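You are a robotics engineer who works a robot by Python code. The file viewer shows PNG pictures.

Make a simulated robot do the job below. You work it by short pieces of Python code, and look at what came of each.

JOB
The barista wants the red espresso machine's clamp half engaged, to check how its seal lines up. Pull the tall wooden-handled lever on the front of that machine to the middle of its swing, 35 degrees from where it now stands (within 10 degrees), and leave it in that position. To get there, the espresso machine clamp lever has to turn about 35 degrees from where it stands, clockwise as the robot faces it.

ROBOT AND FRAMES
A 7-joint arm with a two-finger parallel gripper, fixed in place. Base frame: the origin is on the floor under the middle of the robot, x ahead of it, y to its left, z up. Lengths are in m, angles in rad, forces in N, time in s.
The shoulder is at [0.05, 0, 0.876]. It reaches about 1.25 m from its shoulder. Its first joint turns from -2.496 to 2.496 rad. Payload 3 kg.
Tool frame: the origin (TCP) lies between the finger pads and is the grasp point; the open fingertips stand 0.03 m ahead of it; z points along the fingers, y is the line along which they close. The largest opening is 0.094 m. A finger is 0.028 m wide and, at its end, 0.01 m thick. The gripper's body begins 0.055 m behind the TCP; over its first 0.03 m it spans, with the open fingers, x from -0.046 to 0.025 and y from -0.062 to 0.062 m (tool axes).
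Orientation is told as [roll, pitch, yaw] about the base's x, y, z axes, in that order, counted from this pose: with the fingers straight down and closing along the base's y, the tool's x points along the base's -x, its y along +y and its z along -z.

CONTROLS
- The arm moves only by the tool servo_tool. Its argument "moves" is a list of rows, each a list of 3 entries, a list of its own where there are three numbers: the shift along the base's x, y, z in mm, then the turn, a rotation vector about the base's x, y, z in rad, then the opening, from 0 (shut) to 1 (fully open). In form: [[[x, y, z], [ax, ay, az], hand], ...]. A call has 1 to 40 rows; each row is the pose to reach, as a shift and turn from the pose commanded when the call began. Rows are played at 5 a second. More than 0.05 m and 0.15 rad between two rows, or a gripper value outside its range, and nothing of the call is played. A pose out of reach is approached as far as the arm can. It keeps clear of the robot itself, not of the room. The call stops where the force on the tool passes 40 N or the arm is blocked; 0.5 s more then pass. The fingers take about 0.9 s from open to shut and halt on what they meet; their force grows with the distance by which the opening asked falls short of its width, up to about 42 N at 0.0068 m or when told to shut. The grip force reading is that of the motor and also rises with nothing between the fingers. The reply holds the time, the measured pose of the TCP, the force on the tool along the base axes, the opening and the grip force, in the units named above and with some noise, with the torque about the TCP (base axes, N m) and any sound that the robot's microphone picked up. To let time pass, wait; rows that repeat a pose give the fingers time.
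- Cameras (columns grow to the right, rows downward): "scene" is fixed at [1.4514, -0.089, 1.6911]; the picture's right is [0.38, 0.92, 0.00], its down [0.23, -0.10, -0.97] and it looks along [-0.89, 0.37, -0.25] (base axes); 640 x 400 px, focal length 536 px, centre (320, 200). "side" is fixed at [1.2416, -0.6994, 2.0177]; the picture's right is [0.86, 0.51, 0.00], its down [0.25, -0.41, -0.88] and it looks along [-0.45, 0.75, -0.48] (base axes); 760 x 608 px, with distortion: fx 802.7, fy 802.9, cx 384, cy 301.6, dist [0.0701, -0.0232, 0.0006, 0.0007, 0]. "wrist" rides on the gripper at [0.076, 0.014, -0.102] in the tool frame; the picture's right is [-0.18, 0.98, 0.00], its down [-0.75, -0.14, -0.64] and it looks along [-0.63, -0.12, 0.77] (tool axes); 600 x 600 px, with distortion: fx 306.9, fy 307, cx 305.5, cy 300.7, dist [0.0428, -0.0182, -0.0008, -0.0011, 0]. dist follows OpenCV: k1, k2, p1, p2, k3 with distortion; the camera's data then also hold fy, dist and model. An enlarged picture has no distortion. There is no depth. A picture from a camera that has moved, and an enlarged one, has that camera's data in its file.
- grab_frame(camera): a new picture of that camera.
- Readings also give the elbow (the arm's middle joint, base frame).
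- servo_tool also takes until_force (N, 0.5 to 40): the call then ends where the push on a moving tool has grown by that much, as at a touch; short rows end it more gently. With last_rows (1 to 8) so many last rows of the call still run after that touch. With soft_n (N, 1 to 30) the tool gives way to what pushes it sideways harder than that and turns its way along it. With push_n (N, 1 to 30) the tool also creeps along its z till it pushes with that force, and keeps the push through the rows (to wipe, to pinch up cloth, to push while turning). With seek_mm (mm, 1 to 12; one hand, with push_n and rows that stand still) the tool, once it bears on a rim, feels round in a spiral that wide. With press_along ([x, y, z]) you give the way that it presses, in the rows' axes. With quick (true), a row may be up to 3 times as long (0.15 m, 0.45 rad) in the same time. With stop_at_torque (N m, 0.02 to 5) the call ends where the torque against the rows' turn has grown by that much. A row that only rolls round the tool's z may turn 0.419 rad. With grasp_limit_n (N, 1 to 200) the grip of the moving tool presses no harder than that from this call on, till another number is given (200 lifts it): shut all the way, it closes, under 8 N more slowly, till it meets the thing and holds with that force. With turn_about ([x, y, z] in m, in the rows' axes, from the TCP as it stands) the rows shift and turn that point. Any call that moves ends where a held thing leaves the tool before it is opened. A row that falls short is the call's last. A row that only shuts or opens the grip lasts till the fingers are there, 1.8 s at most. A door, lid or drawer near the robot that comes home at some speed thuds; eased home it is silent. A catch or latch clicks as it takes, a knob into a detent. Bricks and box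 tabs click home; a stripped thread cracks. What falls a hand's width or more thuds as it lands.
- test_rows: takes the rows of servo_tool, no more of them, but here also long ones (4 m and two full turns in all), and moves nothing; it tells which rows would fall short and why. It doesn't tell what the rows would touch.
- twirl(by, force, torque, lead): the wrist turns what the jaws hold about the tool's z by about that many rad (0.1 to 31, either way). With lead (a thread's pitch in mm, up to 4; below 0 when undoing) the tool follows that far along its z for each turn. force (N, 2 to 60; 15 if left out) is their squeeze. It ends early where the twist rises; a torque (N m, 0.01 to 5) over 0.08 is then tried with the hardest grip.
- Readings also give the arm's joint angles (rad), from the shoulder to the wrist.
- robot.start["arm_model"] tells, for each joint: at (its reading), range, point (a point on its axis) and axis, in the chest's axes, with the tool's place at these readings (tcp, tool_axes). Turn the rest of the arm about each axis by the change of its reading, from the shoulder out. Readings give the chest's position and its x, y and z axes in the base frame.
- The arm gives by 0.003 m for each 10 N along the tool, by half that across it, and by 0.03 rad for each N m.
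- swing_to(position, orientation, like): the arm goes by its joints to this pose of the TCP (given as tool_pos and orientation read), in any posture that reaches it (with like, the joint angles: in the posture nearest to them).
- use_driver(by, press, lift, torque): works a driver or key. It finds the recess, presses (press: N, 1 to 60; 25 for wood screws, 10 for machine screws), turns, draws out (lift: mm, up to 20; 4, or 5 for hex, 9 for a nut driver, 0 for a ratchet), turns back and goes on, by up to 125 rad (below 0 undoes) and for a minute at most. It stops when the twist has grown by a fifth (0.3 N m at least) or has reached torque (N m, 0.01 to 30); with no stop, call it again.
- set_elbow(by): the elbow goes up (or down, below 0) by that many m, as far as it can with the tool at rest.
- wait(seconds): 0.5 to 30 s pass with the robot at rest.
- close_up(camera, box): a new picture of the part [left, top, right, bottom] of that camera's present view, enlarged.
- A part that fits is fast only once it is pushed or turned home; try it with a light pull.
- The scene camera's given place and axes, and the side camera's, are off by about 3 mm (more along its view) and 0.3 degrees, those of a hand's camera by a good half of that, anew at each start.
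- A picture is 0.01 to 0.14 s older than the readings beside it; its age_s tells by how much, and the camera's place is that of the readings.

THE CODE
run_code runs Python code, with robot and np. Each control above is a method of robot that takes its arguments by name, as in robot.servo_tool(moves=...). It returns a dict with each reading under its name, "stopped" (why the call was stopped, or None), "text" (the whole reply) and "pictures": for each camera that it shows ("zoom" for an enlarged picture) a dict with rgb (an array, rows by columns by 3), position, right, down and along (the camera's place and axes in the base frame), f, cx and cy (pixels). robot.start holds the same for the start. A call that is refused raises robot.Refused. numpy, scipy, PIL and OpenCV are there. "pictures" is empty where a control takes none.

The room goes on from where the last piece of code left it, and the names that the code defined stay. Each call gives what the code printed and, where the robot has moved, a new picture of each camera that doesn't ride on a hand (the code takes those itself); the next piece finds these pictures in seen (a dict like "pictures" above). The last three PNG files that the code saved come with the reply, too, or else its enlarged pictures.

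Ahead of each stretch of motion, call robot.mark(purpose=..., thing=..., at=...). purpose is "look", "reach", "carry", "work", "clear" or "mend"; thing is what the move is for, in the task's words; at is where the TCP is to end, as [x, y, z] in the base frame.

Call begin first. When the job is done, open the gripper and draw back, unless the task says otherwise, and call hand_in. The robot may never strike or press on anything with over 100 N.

Request:
begin()

```text
The code runs in /workdir/runs/start0.
time_s: 0.0
tool_pos: [0.5736, -0.0465, 1.1879]
orientation: [0.001, 0.0, 0.0]
contact_force: [-0.7, 0.1, 0.2]
torque: [0.01, 0.0, -0.04]
width: 0.0939
grasp_force: 0.1
joint angles: [0.058, 0.079, 0.024, 0.346, -0.047, 0.51, -0.066]
elbow: [0.3148, -0.0307, 1.5037]
chest position: [0.0006, 0.0006, 0.9601]
chest axes: [[1.0, 0.0, -0.0001], [0.0, 1.0, 0.0], [0.0001, 0.0, 1.0]]
at 0 s; pictures: scene, side
```

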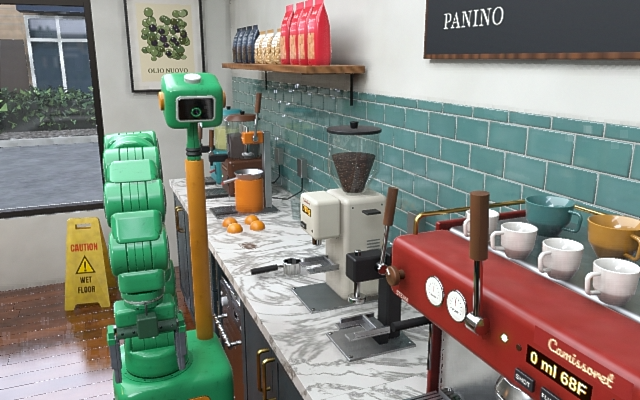

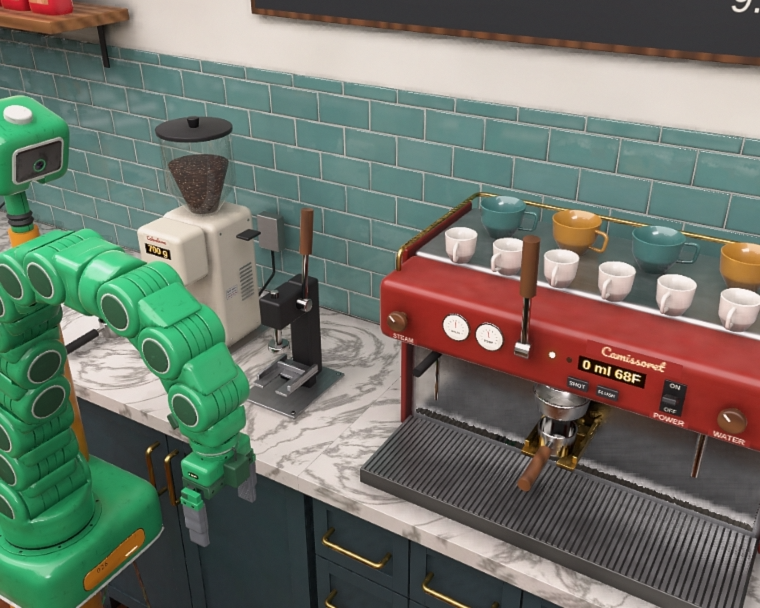

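```python
import json
print({k:v for k,v in robot.start.items() if k not in('pictures','text')})
for c,p in robot.start['pictures'].items():
    print(c,{k:v for k,v in p.items() if k!='rgb'})
z1=robot.close_up(camera='scene',box=[400,180,560,350])
z2=robot.close_up(camera='side',box=[450,220,610,380])
for z in (z1,z2):
    print(z['text'])
    for c,p in z['pictures'].items():
        print(c,p['rgb'].shape,{k:v for k,v in p.items() if k!='rgb'})
```

```text
{'stopped': None, 'time_s': 0.0, 'tool_pos': [0.5736, -0.0465, 1.1879], 'orientation': [0.001, 0.0, 0.0], 'contact_force': [-0.7, 0.1, 0.2], 'torque': [0.01, 0.0, -0.04], 'width': 0.0939, 'grasp_force': 0.1, 'joint angles': [0.058, 0.079, 0.024, 0.346, -0.047, 0.51, -0.066], 'elbow': [0.3148, -0.0307, 1.5037], 'chest position': [0.0006, 0.0006, 0.9601], 'chest axes': [[1.0, 0.0, -0.0001], [0.0, 1.0, 0.0], [0.0001, 0.0, 1.0]], 'arm_model': {'at': [0.05672, 0.07784, 0.02426, 0.34488, -0.04712, 0.50946, -0.06597], 'range': [[-2.46091, 2.46091], [-0.41888, 0.64577], [-0.62832, 0.62832], [-0.29671, 0.64577], [-2.86234, 2.86234], [-0.68068, 0.68068], [-3.00197, 3.00197]], 'point': [[0.0499, 0.0, -0.0848], [0.069, -0.0011, 0.1626], [0.1067, -0.0052, 0.3218], [0.3126, -0.0298, 0.5433], [0.3941, -0.0352, 0.5399], [0.5723, -0.0469, 0.4226], [0.5723, -0.0469, 0.3626]], 'axis': [[0.0001, 0.0, -1.0], [0.1703, 2.9952, 0.0001], [1.9426, -0.1104, -0.4629], [0.2717, 3.9863, 0.1891], [0.9969, -0.0659, -0.0426], [0.198, 2.9935, 0.0006], [0.0001, 0.0002, -1.0]], 'slides': [False, False, False, False, False, False, False], 'tcp': [0.5724, -0.0469, 0.2276], 'tool_axes': [[-1.0, 0.0, -0.0001], [0.0, 1.0, 0.0002], [0.0001, 0.0002, -1.0]]}}
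scene {'position': array([ 1.4514, -0.089 ,  1.6911]), 'right': array([0.3836, 0.9235, 0.    ]), 'down': array([ 0.2336, -0.097 , -0.9675]), 'along': array([-0.8935,  0.3711, -0.2529]), 'f': 535.8, 'cx': 320.0, 'cy': 200.0, 'age_s': 0.112}
wrist {'position': array([ 0.4968, -0.0315,  1.2903]), 'right': array([0.1848, 0.9828, 0.0015]), 'down': array([ 0.7534, -0.1427,  0.642 ]), 'along': array([ 0.631 , -0.1176, -0.7667]), 'f': 306.9, 'cx': 305.5, 'cy': 300.7, 'fy': 307.0, 'dist': array([ 0.0428, -0.0182, -0.0008, -0.0011,  0.    ]), 'model': 'radial', 'age_s': 0.121}
side {'position': array([ 1.2416, -0.6994,  2.0177]), 'right': array([0.8576, 0.5144, 0.    ]), 'down': array([ 0.2459, -0.41  , -0.8783]), 'along': array([-0.4518,  0.7532, -0.478 ]), 'f': 802.7, 'cx': 384.0, 'cy': 301.6, 'fy': 802.9, 'dist': array([ 0.0701, -0.0232,  0.0006,  0.0007,  0.    ]), 'model': 'radial', 'age_s': 0.127}
2.35 times; it has an f, cx and cy of its own
zoom (400, 640, 3) {'position': array([ 1.4514, -0.089 ,  1.6911]), 'right': array([0.3836, 0.9235, 0.    ]), 'down': array([ 0.2336, -0.097 , -0.9675]), 'along': array([-0.8935,  0.3711, -0.2529]), 'f': 1260.8, 'cx': -56.5, 'cy': 47.1, 'age_s': 0.112}
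3.80 times; it has an f, cx and cy of its own
zoom (607, 760, 3) {'position': array([ 1.2416, -0.6994,  2.0177]), 'right': array([0.8576, 0.5144, 0.    ]), 'down': array([ 0.2459, -0.41  , -0.8783]), 'along': array([-0.4518,  0.7532, -0.478 ]), 'f': 3048.5, 'cx': -171.9, 'cy': 309.3, 'age_s': 0.127}
at 0 s; pictures: 002_zoom.png, 003_zoom.png
```

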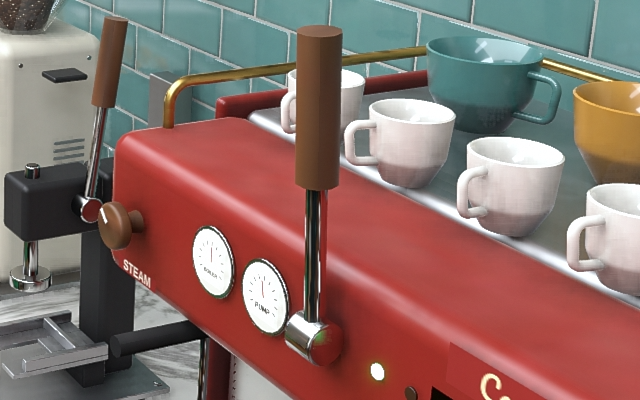

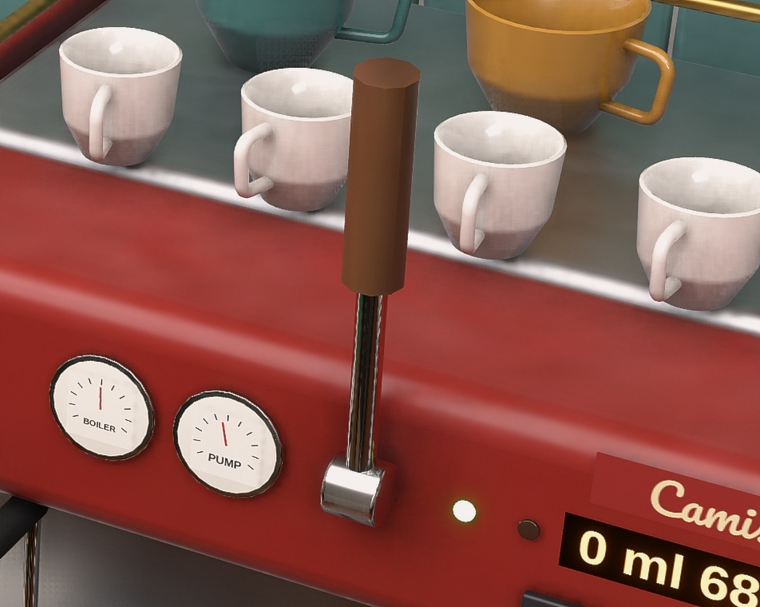

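```python
from PIL import Image
Z={}
def zoom(name,cam,box):
    z=robot.close_up(camera=cam,box=box)
    p=z['pictures']['zoom'];Z[name]=p
    Image.fromarray(p['rgb']).save(name+'.png')
    print(name,p['rgb'].shape,p['f'],p['cx'],p['cy'])
    return p
Z['s1']=z1['pictures']['zoom'];Z['d1']=z2['pictures']['zoom']
zoom('hub_scene','scene',[436,297,516,347])
zoom('hub_side','side',[483,318,563,382])
Image.fromarray(robot.start['pictures']['wrist']['rgb']).save('w0.png')
def ray(p,u,v):
    import cv2
    if 'dist' in p and p.get('dist') is not None:
        K=np.array([[p['f'],0,p['cx']],[0,p.get('fy',p['f']),p['cy']],[0,0,1]])
        x,y=cv2.undistortPoints(np.array([[[u,v]]],float),K,np.array(p['dist'],float))[0,0]
    else:
        x=(u-p['cx'])/p['f'];y=(v-p['cy'])/p['f']
    d=np.array(p['along'])+x*np.array(p['right'])+y*np.array(p['down'])
    return np.array(p['position']),d/np.linalg.norm(d)
def tri(*obs):
    A=np.zeros((3,3));b=np.zeros(3);R=[]
    for p,u,v in obs:
        o,d=ray(p,u,v);M=np.eye(3)-np.outer(d,d);A+=M;b+=M@o;R.append((o,M))
    X=np.linalg.solve(A,b)
    return X,[float(np.linalg.norm(M@(X-o))) for o,M in R]
def proj(p,X):
    d=np.array(X)-p['position'];z=d@p['along']
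    x=d@p['right']/z;y=d@p['down']/z
    if p.get('dist') is not None:
        k1,k2,p1,p2,k3=p['dist'];r2=x*x+y*y;s=1+k1*r2+k2*r2*r2+k3*r2**3
        x,y=x*s+2*p1*x*y+p2*(r2+2*x*x),y*s+p1*(r2+2*y*y)+2*p2*x*y
    return np.array([p['cx']+p['f']*x,p['cy']+p.get('fy',p['f'])*y])
print('top',tri((Z['s1'],319.5,31),(Z['d1'],386.5,73)))
print('hbot',tri((Z['s1'],317,183),(Z['d1'],372.5,281)))
print('hub',tri((Z['s1'],313,337),(Z['d1'],358,491)))
print('g1',tri((Z['s1'],213,261),(Z['d1'],101,407)))
print('g2',tri((Z['s1'],265,297),(Z['d1'],227,444)))
print('led',tri((Z['s1'],377,371),(Z['d1'],464,511)))
print('led2',tri((Z['s1'],410,394),(Z['d1'],528,530)))
```

```text
hub_scene (400, 640, 3) 4286.6 -928.0 -776.0
hub_side (607, 760, 3) 7623.1 -935.7 -155.0
top (array([0.84592983, 0.41112549, 1.50270604]), [0.0025306665034914634, 0.0025306665034913376])
hbot (array([0.84564463, 0.41875832, 1.40196301]), [0.0027661966276057164, 0.00276619662760524])
hub (array([0.84569385, 0.42554714, 1.29227198]), [0.0031918406582725073, 0.003191840658272319])
g1 (array([0.70982628, 0.44006111, 1.28764567]), [0.0030498230158373008, 0.003049823015837273])
g2 (array([0.77514152, 0.4398747 , 1.28723264]), [0.0028110103418619936, 0.0028110103418620518])
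led (array([0.89068699, 0.44036272, 1.28774017]), [0.00275944410171052, 0.0027594441017103496])
led2 (array([0.92068798, 0.43980023, 1.28774138]), [0.0026512669306064077, 0.0026512669306064545])
at 0 s; pictures: hub_scene.png, hub_side.png, w0.png
```

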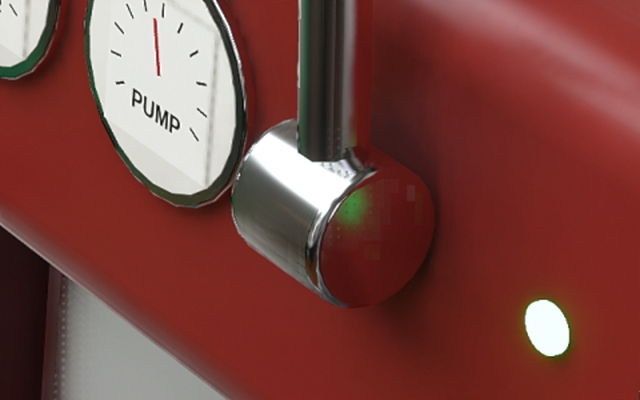

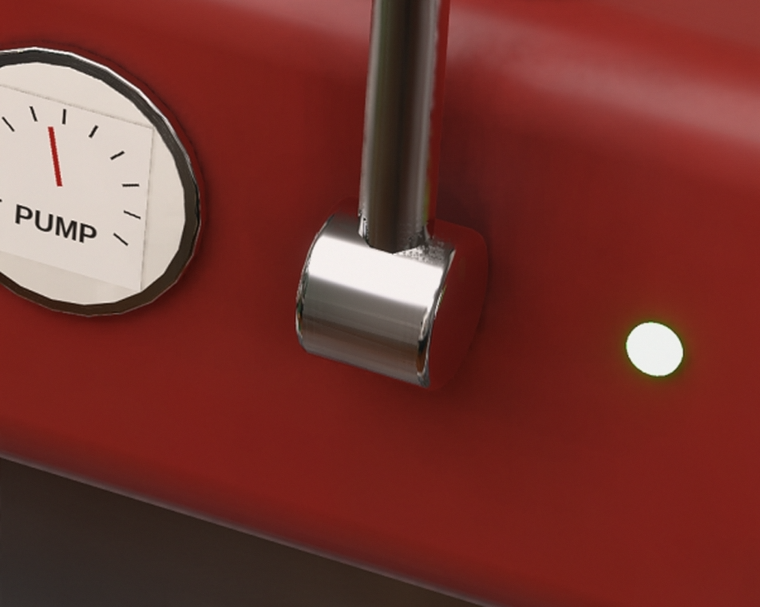

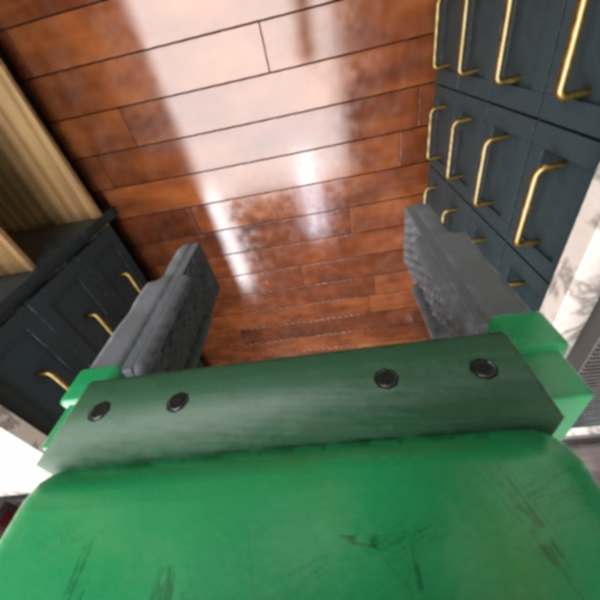

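```python
from scipy.spatial.transform import Rotation as Rot
print('endface',tri((Z['hub_scene'],378,238),(Z['hub_side'],456,308)))
print('hubmid',tri((Z['hub_scene'],334,212),(Z['hub_side'],392,292)))
print('led',tri((Z['hub_scene'],547,328),(Z['hub_side'],654.5,349)))
print('cup3 rim',tri((Z['s1'],514,150),(Z['d1'],500,137)))
print('cup2 rim',tri((Z['s1'],413,110),(Z['d1'],303,94)))
top=np.array([0.8459,0.4111,1.5027]);hb=np.array([0.8456,0.4188,1.402]);hub=np.array([0.8457,0.426,1.292])
print('diam',46/Z['s1']['f']*((top-Z['s1']['position'])@Z['s1']['along']),67/Z['d1']['f']*((top-Z['d1']['position'])@Z['d1']['along']))
a=(top-hub)/np.linalg.norm(top-hub);print(a,np.degrees(np.arctan2(-a[1],a[2])))
R0=np.diag([-1.,1,-1])
def Rof(o): return Rot.from_euler('xyz',o).as_matrix()@R0
def grasp_R(yaw,pitch=0):
    z=np.array([np.cos(yaw),np.sin(yaw),0]);z-=a*(z@a);z/=np.linalg.norm(z)
    x=-a;y=np.cross(z,x)
    return Rot.from_rotvec(y*pitch).as_matrix()@np.c_[x,y,z]
p0=np.array(robot.start['tool_pos']);Rs=Rof(robot.start['orientation'])
G=hub+a*0.165
def row(p,R,h,pc,Rc): return [((p-pc)*1000).tolist(),Rot.from_matrix(R@Rc.T).as_rotvec().tolist(),h]
for yaw in (30,45,60,75):
  for pitch in (0,15):
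    Rg=grasp_R(np.radians(yaw),np.radians(pitch))
    rows=[row(G-0.11*Rg[:,2],Rg,0.8,p0,Rs),row(G,Rg,0.8,p0,Rs)]
    for t in (12,24,35):
        Q=Rot.from_rotvec([np.radians(t),0,0]).as_matrix()
        rows.append(row(hub+Q@(G-hub),Q@Rg,0.8,p0,Rs))
    rows.append(row(hub+Q@(G-hub)-0.1*(Q@Rg)[:,2],Q@Rg,0.8,p0,Rs))
    print(yaw,pitch,Rg[:,2].round(2),robot.test_rows(moves=rows)['text'])
```

```text
endface (array([0.85720876, 0.42850449, 1.29185258]), [0.0025843403628383233, 0.0025843403628387773])
hubmid (array([0.84528119, 0.42761605, 1.29182187]), [0.002527454723650899, 0.00252745472365126])
led (array([0.89049305, 0.44097407, 1.28716416]), [0.002536863556197448, 0.0025368635561973172])
cup3 rim (array([0.84142599, 0.58935829, 1.40009123]), [0.0025767612953391927, 0.0025767612953389693])
cup2 rim (array([0.73942899, 0.59331358, 1.39796322]), [0.003498229006637924, 0.0034982290066376824])
diam 0.028248251205583753 0.027722546373626377
[ 9.46851893e-04 -7.05404660e-02  9.97508469e-01] 4.045032195749065
30 0 [0.87 0.5  0.03] every row is in reach
30 15 [ 0.84  0.5  -0.22] every row is in reach
45 0 [0.71 0.7  0.05] every row is in reach
45 15 [ 0.68  0.7  -0.21] every row is in reach
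60 0 [0.5  0.86 0.06] every row is in reach
60 15 [ 0.48  0.85 -0.2 ] every row is in reach
75 0 [0.26 0.96 0.07] every row is in reach
75 15 [ 0.25  0.95 -0.19] would fall short: row 1, 2, 3 (row 1: the arm can't take that pose from this posture; short by 0.005 m and 0.017 rad; another posture of the arm reaches the last pose)
at 0 s; pictures: scene, side
```

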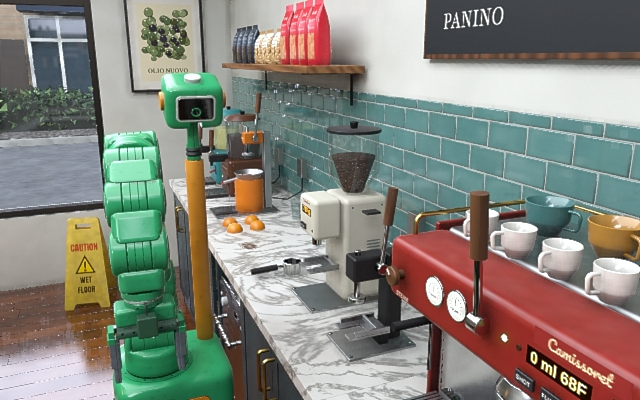

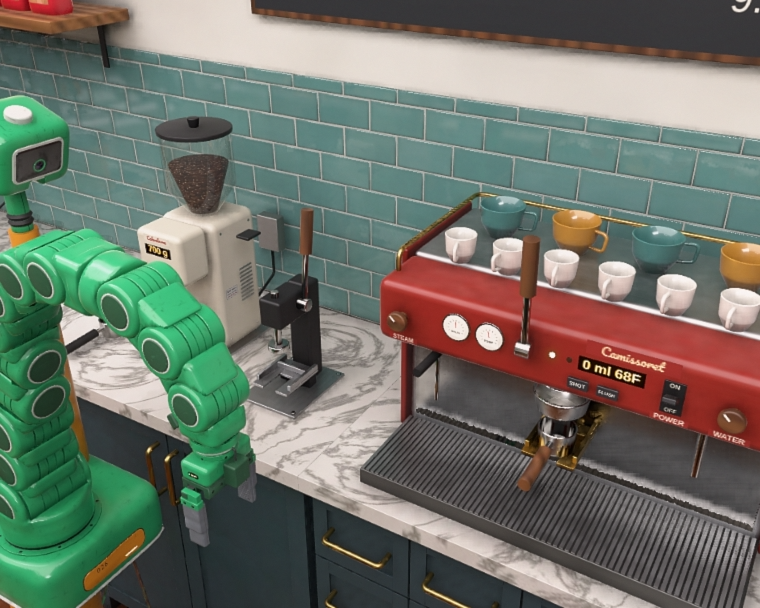

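```python
M=robot.start['arm_model'];q0=np.array(M['at']);ch=np.array(robot.start['chest position'])
print(M.keys())
for yaw,pitch in ((30,15),(45,0),(45,15),(55,10),(60,0),(60,15)):
    Rg=grasp_R(np.radians(yaw),np.radians(pitch))
    P=G-0.11*Rg[:,2]
    rv=Rot.from_matrix(Rg@Rs.T).as_rotvec()
    n=22
    rows=[]
    for i in range(1,n+1):
        s=i/n;s=s*s*(3-2*s)
        rows.append([((P-p0)*s*1000).tolist(),(rv*s).tolist(),1-0.25*s])
    for i in range(1,4): rows.append(row(P+(G-P)*i/3,Rg,0.75,p0,Rs))
    for t in range(5,36,5):
        Q=Rot.from_rotvec([np.radians(t),0,0]).as_matrix()
        rows.append(row(hub+Q@(G-hub),Q@Rg,0.8,p0,Rs))
    print(yaw,pitch,np.linalg.norm(rv),np.linalg.norm(P-p0),robot.test_rows(moves=rows))
    for nm,p,R in (('pre',P,Rg),('g',G,Rg),('end',hub+Q@(G-hub),Q@Rg)):
        w=p-0.22*R[:,2];d=w-np.array([0.05,0,0.876])
        print('   ',nm,'wrist',w.round(3),'dist',np.linalg.norm(d).round(3),'az',np.degrees(np.arctan2(d[1],d[0])).round(),'tool',R[:,2].round(2))
```

```text
dict_keys(['at', 'range', 'point', 'axis', 'slides', 'tcp', 'tool_axes'])
30 15 1.4125861320150992 0.5323317263127904 {'stopped': None, 'text': 'every row is in reach', 'every row is in reach': '', 'pictures': {}}
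    pre wrist [0.57  0.25  1.531] dist 0.872 az 26.0 tool [ 0.84  0.5  -0.22]
    g wrist [0.662 0.305 1.506] dist 0.93 az 26.0 tool [ 0.84  0.5  -0.22]
    end wrist [0.662 0.204 1.398] dist 0.829 az 18.0 tool [0.84 0.54 0.1 ]
45 0 1.7422576380300725 0.504053285790544 {'stopped': None, 'text': 'every row is in reach', 'every row is in reach': '', 'pictures': {}}
    pre wrist [0.612 0.182 1.44 ] dist 0.817 az 18.0 tool [0.71 0.7  0.05]
    g wrist [0.69  0.259 1.446] dist 0.895 az 22.0 tool [0.71 0.7  0.05]
    end wrist [0.69  0.201 1.322] dist 0.806 az 17.0 tool [0.71 0.55 0.44]
45 15 1.519867994072442 0.5210299496875325 {'stopped': None, 'text': 'every row is in reach', 'every row is in reach': '', 'pictures': {}}
    pre wrist [0.62  0.184 1.526] dist 0.884 az 18.0 tool [ 0.68  0.7  -0.21]
    g wrist [0.695 0.261 1.503] dist 0.937 az 22.0 tool [ 0.68  0.7  -0.21]
    end wrist [0.695 0.17  1.37 ] dist 0.83 az 15.0 tool [0.68 0.69 0.23]
55 10 1.6752143916736772 0.5109535025729803 {'stopped': None, 'text': 'every row is in reach', 'every row is in reach': '', 'pictures': {}}
    pre wrist [0.659 0.145 1.495] dist 0.881 az 13.0 tool [ 0.57  0.82 -0.12]
    g wrist [0.721 0.235 1.482] dist 0.935 az 19.0 tool [ 0.57  0.82 -0.12]
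    end wrist [0.721 0.16  1.338] dist 0.831 az 13.0 tool [0.57 0.74 0.37]
60 0 1.8540996286575782 0.499688981542476 {'stopped': None, 'text': 'every row is in reach', 'every row is in reach': '', 'pictures': {}}
    pre wrist [0.681 0.129 1.437] dist 0.854 az 12.0 tool [0.5  0.86 0.06]
    g wrist [0.736 0.224 1.443] dist 0.918 az 18.0 tool [0.5  0.86 0.06]
    end wrist [0.736 0.174 1.3  ] dist 0.825 az 14.0 tool [0.5  0.67 0.54]
60 15 1.6554975858316212 0.5169534199557881 {'stopped': None, 'text': 'every row is in reach', 'every row is in reach': '', 'pictures': {}}
    pre wrist [0.686 0.133 1.522] dist 0.917 az 12.0 tool [ 0.48  0.85 -0.2 ]
    g wrist [0.739 0.227 1.501] dist 0.958 az 18.0 tool [ 0.48  0.85 -0.2 ]
    end wrist [0.739 0.143 1.349] dist 0.848 az 12.0 tool [0.48 0.81 0.33]
at 0 s; pictures: scene, side
```

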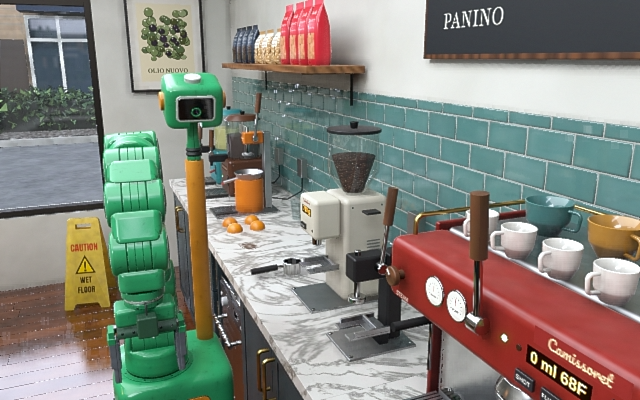

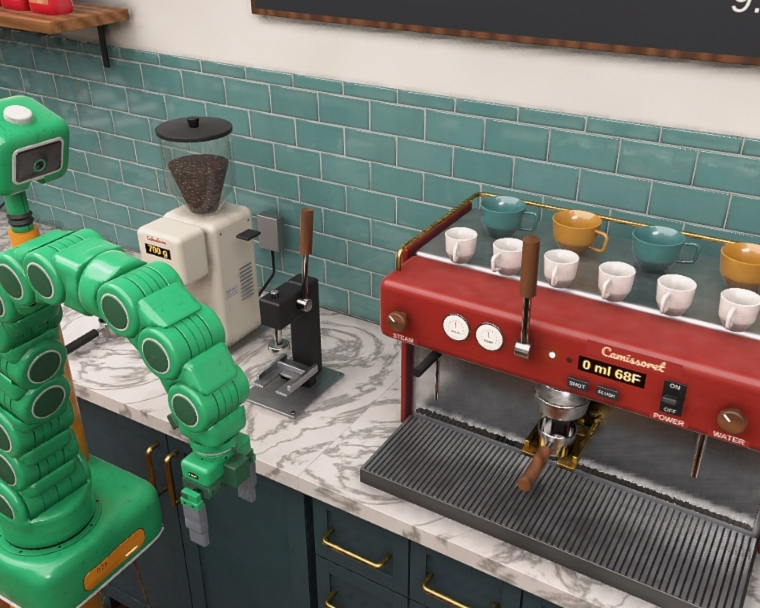

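```python
hub=np.array([0.8455,0.4272,1.292]);a=(top-hub);a[0]=0;a/=np.linalg.norm(a)
G=hub+a*0.165
Rg=grasp_R(np.radians(50),np.radians(10))
P=G-0.09*Rg[:,2]
rv=Rot.from_matrix(Rg@Rs.T).as_rotvec()
n=20;rows=[]
# bezier that ends heading along the fingers
C=P-0.10*Rg[:,2]
for i in range(1,n+1):
    s=i/n;s=s*s*(3-2*s)
    C1=p0+(C-p0)*0.4
    p=(1-s)**3*p0+3*s*(1-s)**2*C1+3*s*s*(1-s)*C+s**3*P
    rows.append([((p-p0)*1000).tolist(),(rv*s).tolist(),1-0.25*s])
st=np.diff(np.array([[0,0,0]]+[r[0] for r in rows]),axis=0);print(np.linalg.norm(st,axis=1).max())
t=robot.test_rows(moves=rows)['text'];print(t)
if 'every row' in t:
    robot.mark(purpose='reach',thing='espresso machine clamp lever',at=P.tolist())
    r=robot.servo_tool(moves=rows);print(r['text']);print(P)
    w1=robot.grab_frame(camera='wrist')['pictures']['wrist']
    import cv2
    im=w1['rgb'].copy()
    for X in (top,hb,hub,G):
        u=proj(w1,X);print(u);cv2.circle(im,tuple(int(round(v)) for v in u),2,(0,255,255),-1)
    Image.fromarray(im).resize((1200,1200),Image.LANCZOS).save('w1.png')
```

```text
45.72402250384396
every row is in reach
time_s: 4.5
tool_pos: [0.7873, 0.3446, 1.4677]
orientation: [0.396, -1.442, 0.482]
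contact_force: [0.0, 0.3, 0.1]
torque: [0.0, 0.01, 0.04]
width: 0.0701
grasp_force: 0.0
joint angles: [-0.834, 0.127, 0.347, 0.202, 0.361, 0.204, -0.939]
elbow: [0.3949, 0.048, 1.4479]
joints allow a turn about the tool's z of: [4.189, -2.094]
chest position: [0.0006, 0.0006, 0.9601]
chest axes: [[1.0, 0.0, -0.0001], [0.0, 1.0, 0.0], [0.0001, 0.0, 1.0]]
[0.78843072 0.34582023 1.46693651]
[315.68001883 267.07121539]
[285.66609676  98.97398284]
[ 227.27701968 -214.71797004]
[304.20457553 201.19851992]
at 4 s; pictures: scene, side, w1.png
```

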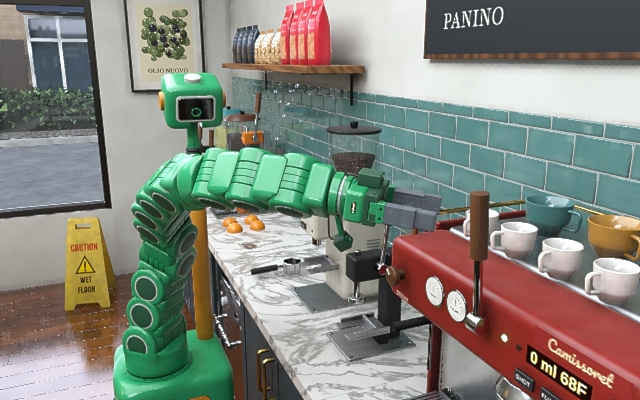

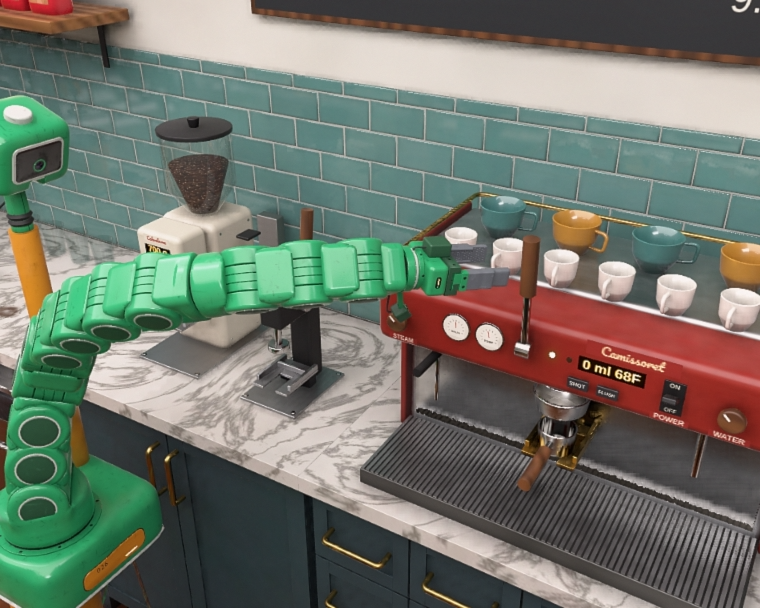

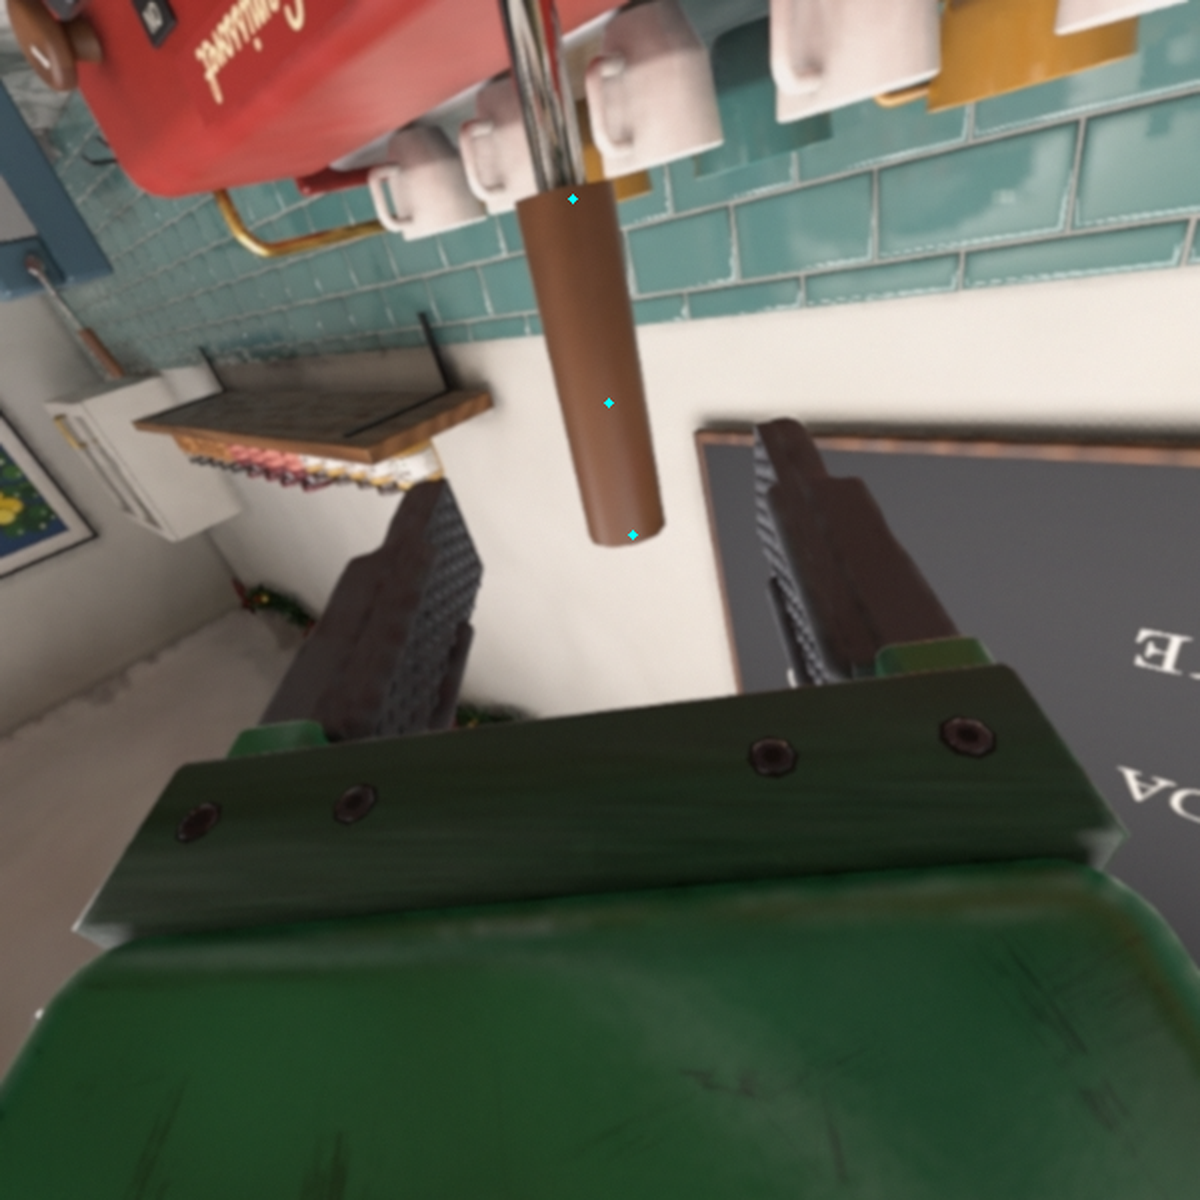

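```python
corr=-0.0015*Rg[:,1]+np.array([0,0,-0.001])
hub=hub+corr;G=G+corr
rows=[]
for s in (0.15,0.45,0.78,0.95,1.0):
    rows.append(row(P+(G-P)*s,Rg,0.75,P,Rg))
rows.append(row(G,Rg,0.0,P,Rg))
robot.mark(purpose='reach',thing='espresso machine clamp lever',at=G.tolist())
r=robot.servo_tool(moves=rows,grasp_limit_n=30);print(r['text']);print(G)
w2=robot.grab_frame(camera='wrist')['pictures']['wrist'];Image.fromarray(w2['rgb']).save('w2.png')
zoom('s2','scene',[400,180,560,350]);zoom('d2','side',[450,220,610,380]);
```

```text
time_s: 7.3
tool_pos: [0.8464, 0.4138, 1.4558]
orientation: [0.422, -1.445, 0.456]
contact_force: [-0.5, -0.7, 1.2]
torque: [-0.11, 0.03, 0.09]
width: 0.0326
grasp_force: 28.7
joint angles: [-0.899, 0.244, 0.325, 0.073, 0.482, 0.271, -0.841]
elbow: [0.448, 0.1465, 1.3981]
joints allow a turn about the tool's z of: [3.84, -2.793]
chest position: [0.0006, 0.0007, 0.9601]
chest axes: [[1.0, 0.0, -0.0001], [0.0, 1.0, -0.0001], [0.0001, 0.0001, 1.0]]
[0.84664768 0.41366565 1.45544681]
s2 (400, 640, 3) 1260.8 -56.5 47.1
d2 (607, 760, 3) 3048.5 -171.9 309.3
at 7 s; pictures: scene, side, w2.png, s2.png, d2.png
```

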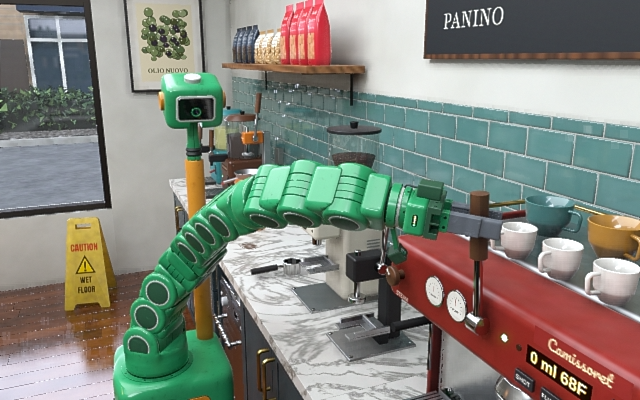

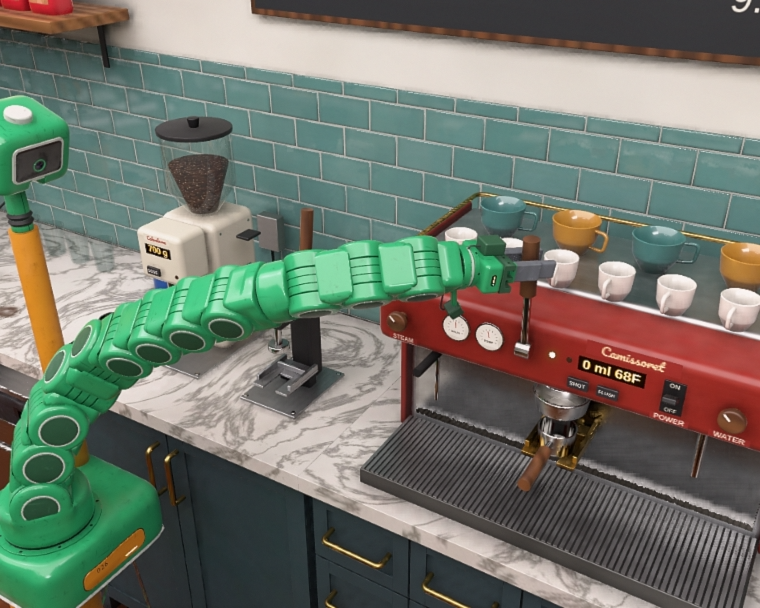

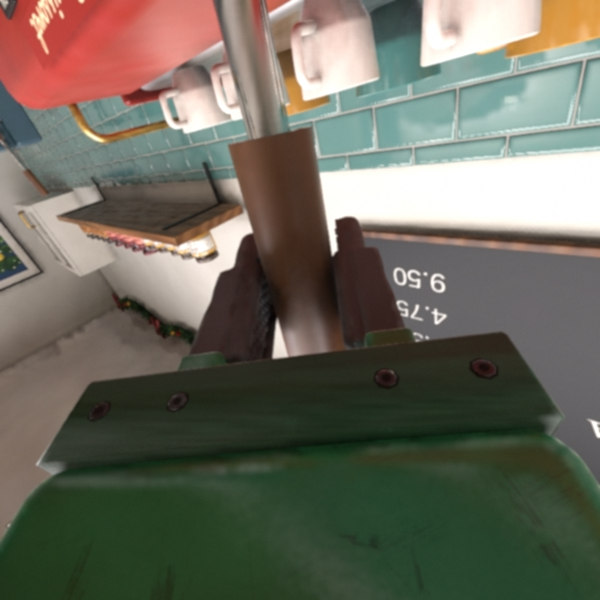

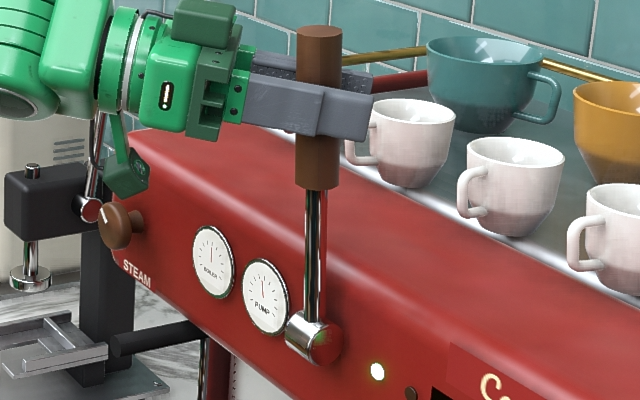

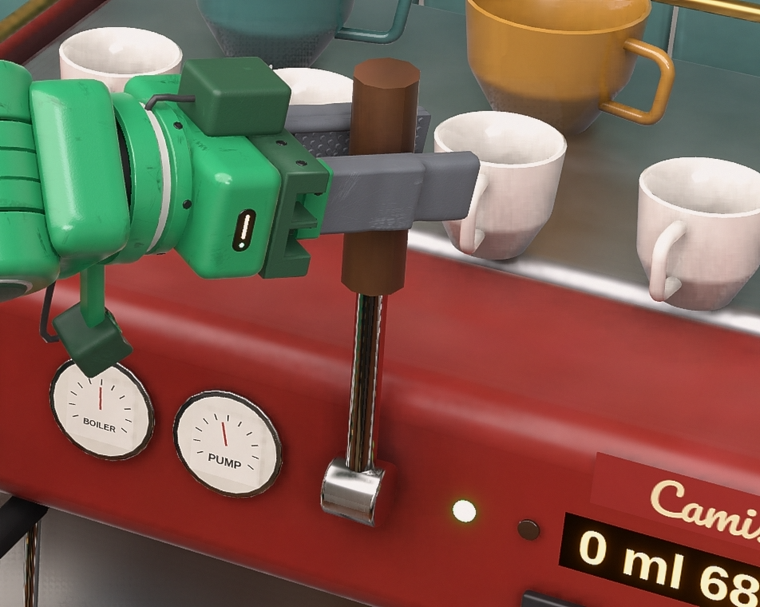

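```python
rows=[];n=14
for i in range(1,n+1):
    s=i/n;s=0.5*s+0.5*s*s*(3-2*s)
    Q=Rot.from_rotvec([np.radians(35.5)*s,0,0]).as_matrix()
    rows.append(row(hub+Q@(G-hub),Q@Rg,0.0,G,Rg))
E=hub+Q@(G-hub);Re=Q@Rg
t=robot.test_rows(moves=rows)['text'];print(t)
if 'every row' in t:
    robot.mark(purpose='work',thing='espresso machine clamp lever',at=E.tolist())
    r=robot.servo_tool(moves=rows,until_force=28);print(r['text']);print(E)
    zoom('s3','scene',[360,190,540,350]);zoom('d3','side',[430,220,610,380]);
```

```text
every row is in reach
time_s: 11.9
tool_pos: [0.8454, 0.3193, 1.4191]
orientation: [2.275, -0.998, -1.365]
contact_force: [0.6, -2.2, 3.9]
torque: [0.08, -0.02, -0.06]
width: 0.0326
grasp_force: 25.2
joint angles: [-1.199, 0.129, 0.632, 0.157, 1.136, 0.202, -1.665]
elbow: [0.4444, 0.0503, 1.32]
joints allow a turn about the tool's z of: [4.887, -1.222]
chest position: [0.0005, 0.0006, 0.9601]
chest axes: [[1.0, 0.0, 0.0], [0.0, 1.0, 0.0], [0.0, 0.0, 1.0]]
[0.84664768 0.32046499 1.41756482]
s3 (400, 640, 3) 1339.6 -5.0 25.0
d3 (607, 760, 3) 3048.5 -134.1 309.3
at 12 s; pictures: scene, side, s3.png, d3.png
```

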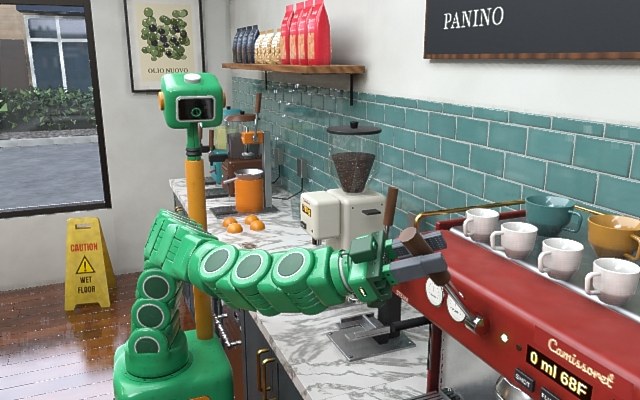

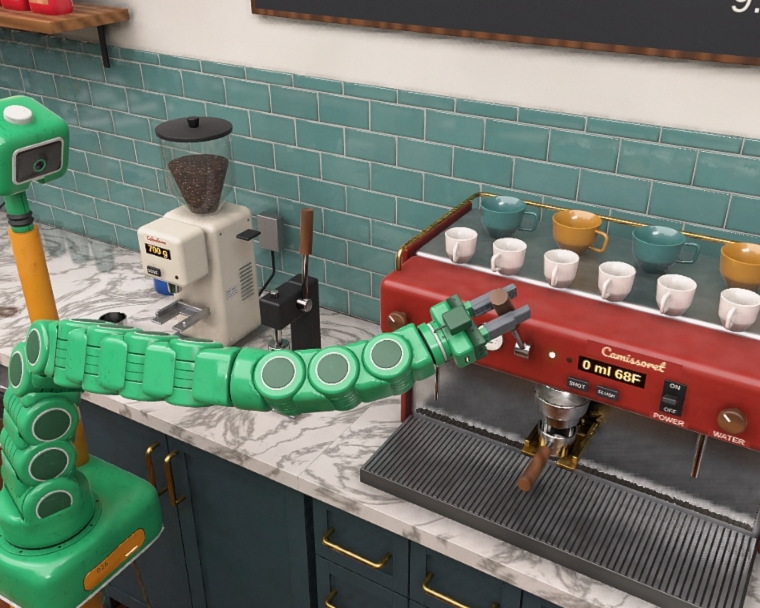

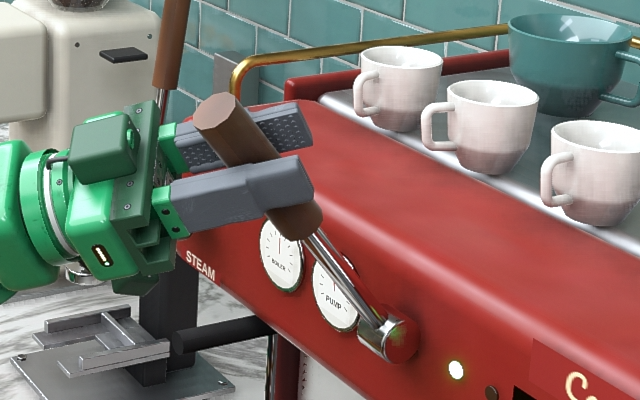

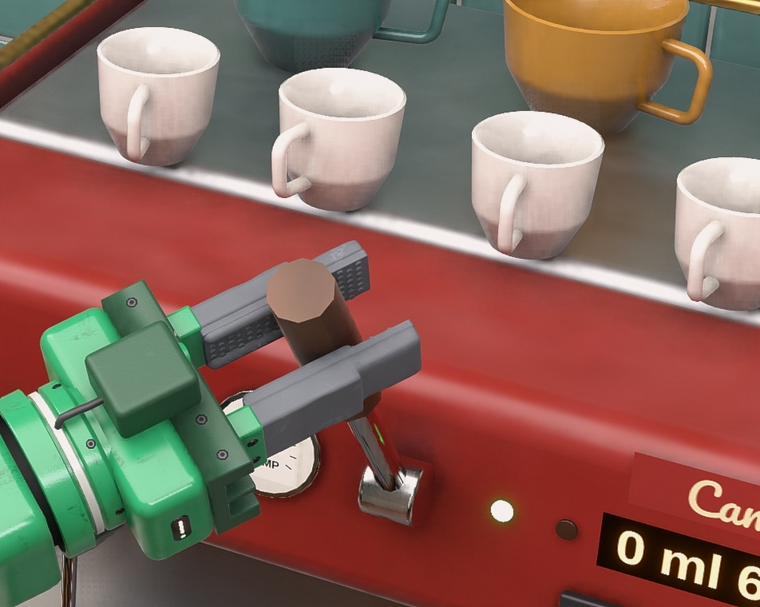

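```python
h0=np.array([0.8455,0.4272,1.292])
def ang(X): d=X-h0;return np.degrees(np.arctan2(-d[1],d[2])),np.linalg.norm(d)
t3,e=tri((Z['s3'],214,111),(Z['d3'],301,290));print(t3,e,ang(t3),ang(top),ang(t3)[0]-ang(top)[0])
B=E-0.13*Re[:,2]
rows=[row(E,Re,0.75,E,Re)]+[row(E+(B-E)*s,Re,h,E,Re) for s,h in ((0.08,0.85),(0.3,0.95),(0.58,1),(0.83,1),(0.96,1),(1,1))]
print(B,robot.test_rows(moves=rows)['text'])
```

```text
[0.84603664 0.29267202 1.45522536] [0.0023925840520918487, 0.002392584052092038] (np.float64(39.494852632520605), np.float64(0.21151969712601912)) (np.float64(4.369591648399042), np.float64(0.21131459959027904)) 35.12526098412156
[0.76421427 0.23081311 1.37209753] every row is in reach
at 12 s; pictures: scene, side
```

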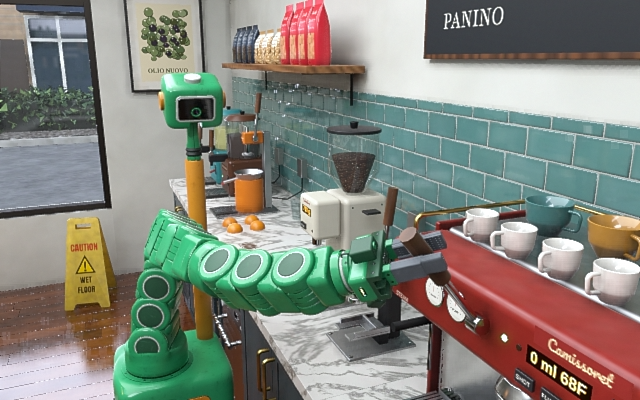

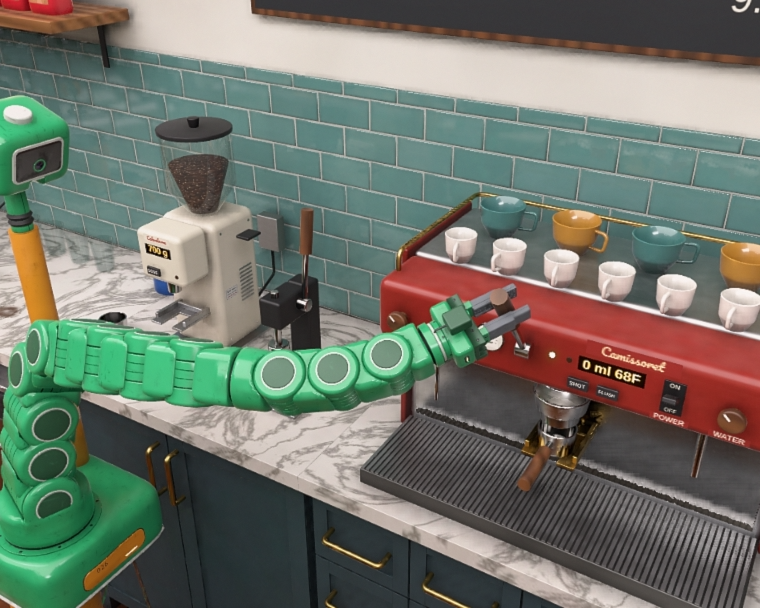

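```python
robot.mark(purpose='clear',thing='espresso machine clamp lever',at=B.tolist())
r=robot.servo_tool(moves=rows);print(r['text'])
zoom('s4','scene',[360,190,540,350]);zoom('d4','side',[430,220,610,380]);
```

```text
time_s: 14.7
tool_pos: [0.7615, 0.2308, 1.3722]
orientation: [2.27, -1.003, -1.366]
contact_force: [0.0, 0.2, -0.7]
torque: [0.02, 0.01, 0.02]
width: 0.094
grasp_force: 0.0
joint angles: [-0.625, 0.066, 0.609, 0.389, 1.571, 0.195, -2.313]
elbow: [0.3909, -0.0947, 1.3224]
joints allow a turn about the tool's z of: [5.236, -0.698]
chest position: [0.0006, 0.0006, 0.9601]
chest axes: [[1.0, 0.0, -0.0001], [0.0, 1.0, 0.0], [0.0001, 0.0, 1.0]]
s4 (400, 640, 3) 1339.6 -5.0 25.0
d4 (607, 760, 3) 3048.5 -134.1 309.3
at 15 s; pictures: scene, side, s4.png, d4.png
```

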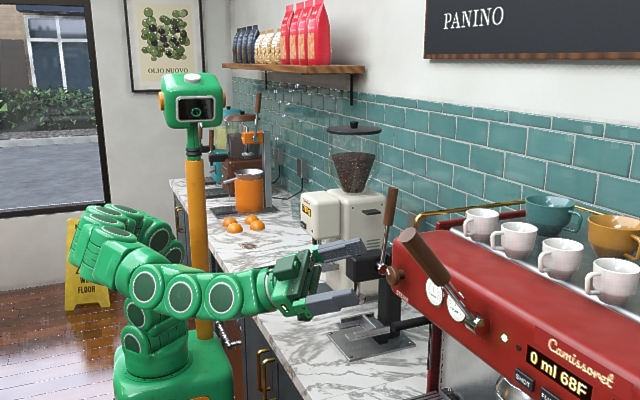

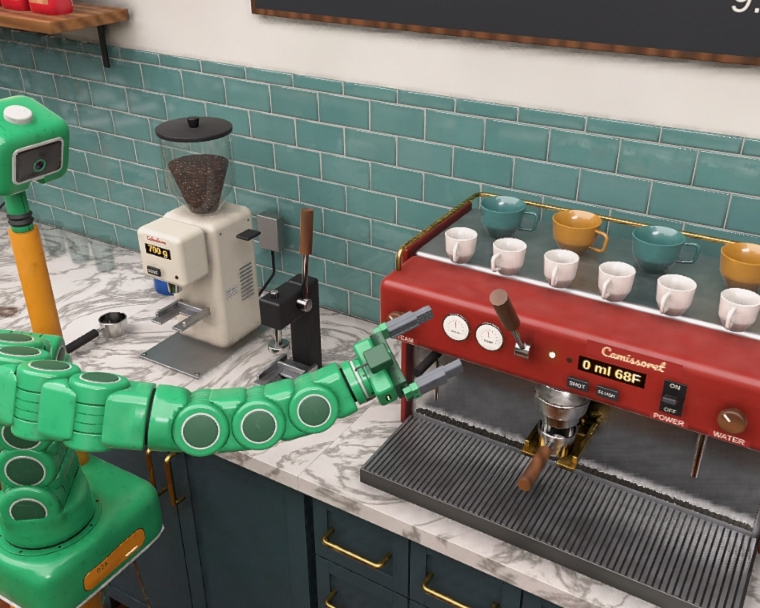

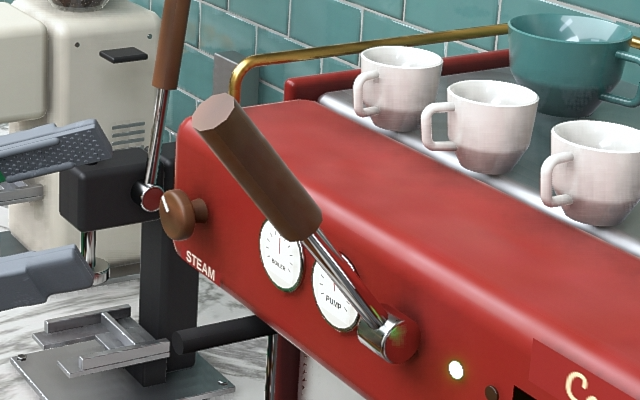

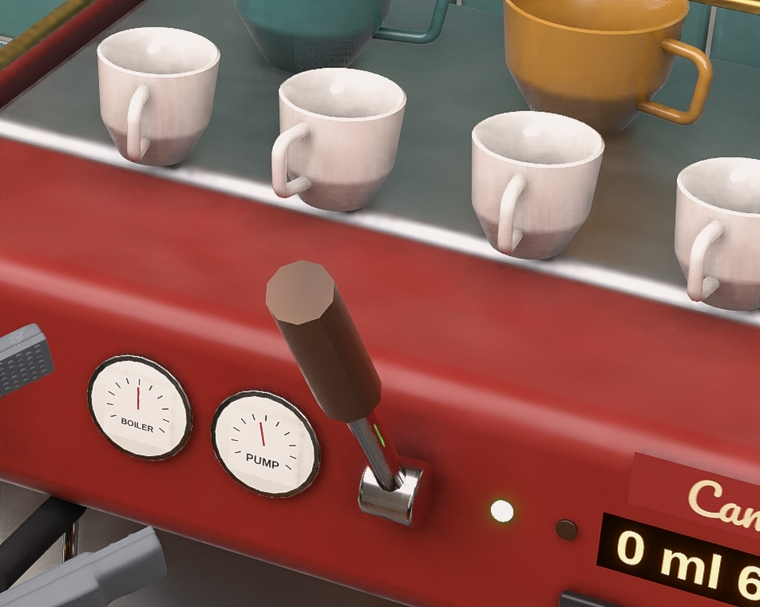

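```python
t4,e=tri((Z['s4'],213,112),(Z['d4'],300,292.5));print(ang(t4)[0]-ang(top)[0])
robot.wait(seconds=3)
zoom('s5','scene',[360,190,540,350]);zoom('d5','side',[430,220,610,380])
g=lambda p:cv2.cvtColor(p['rgb'],cv2.COLOR_RGB2GRAY)
m=cv2.matchTemplate(g(Z['d5']),g(Z['d4'])[255:335,260:340],cv2.TM_CCOEFF_NORMED);print(cv2.minMaxLoc(m))
```

```text
35.37576127610117
s5 (400, 640, 3) 1339.6 -5.0 25.0
d5 (607, 760, 3) 3048.5 -134.1 309.3
(-0.7253245115280151, 0.9994065165519714, (245, 11), (260, 255))
at 18 s; pictures: scene, side, s5.png, d5.png
```

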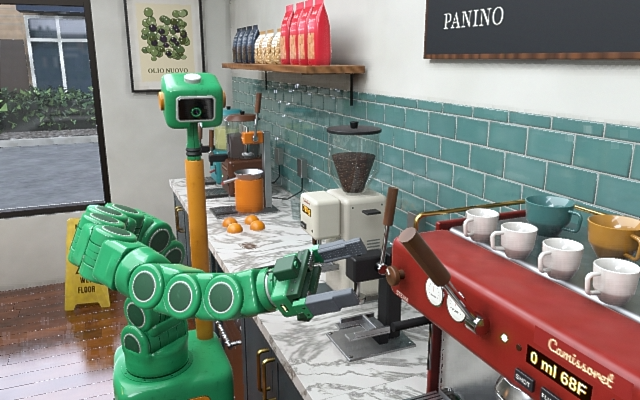

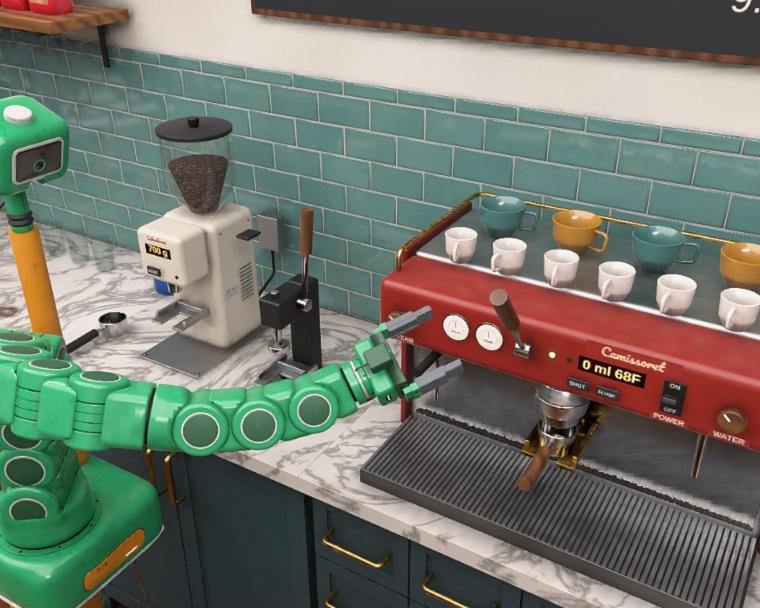

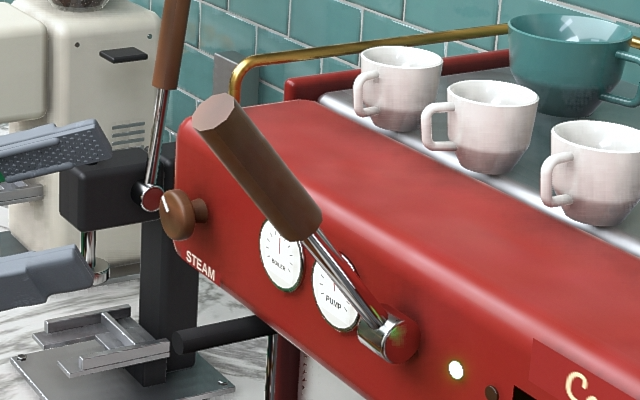

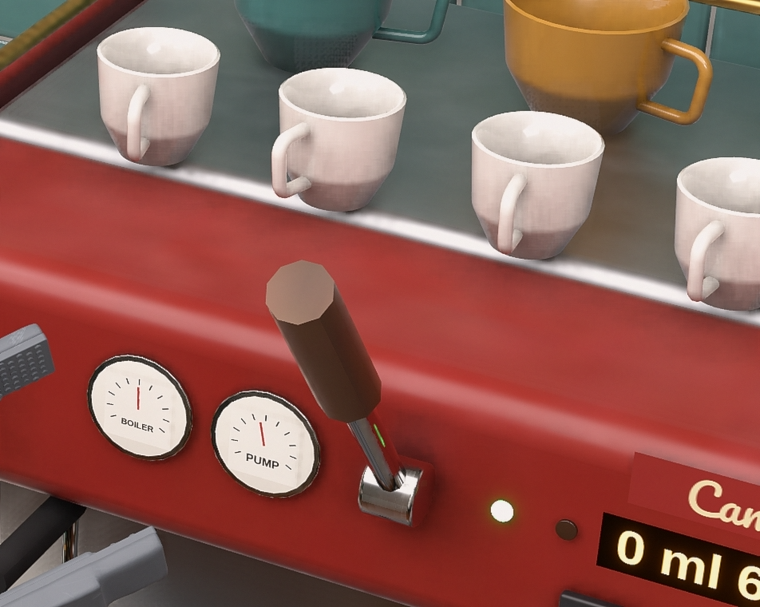

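Request:
hand_in()

```text
Handed in.
```

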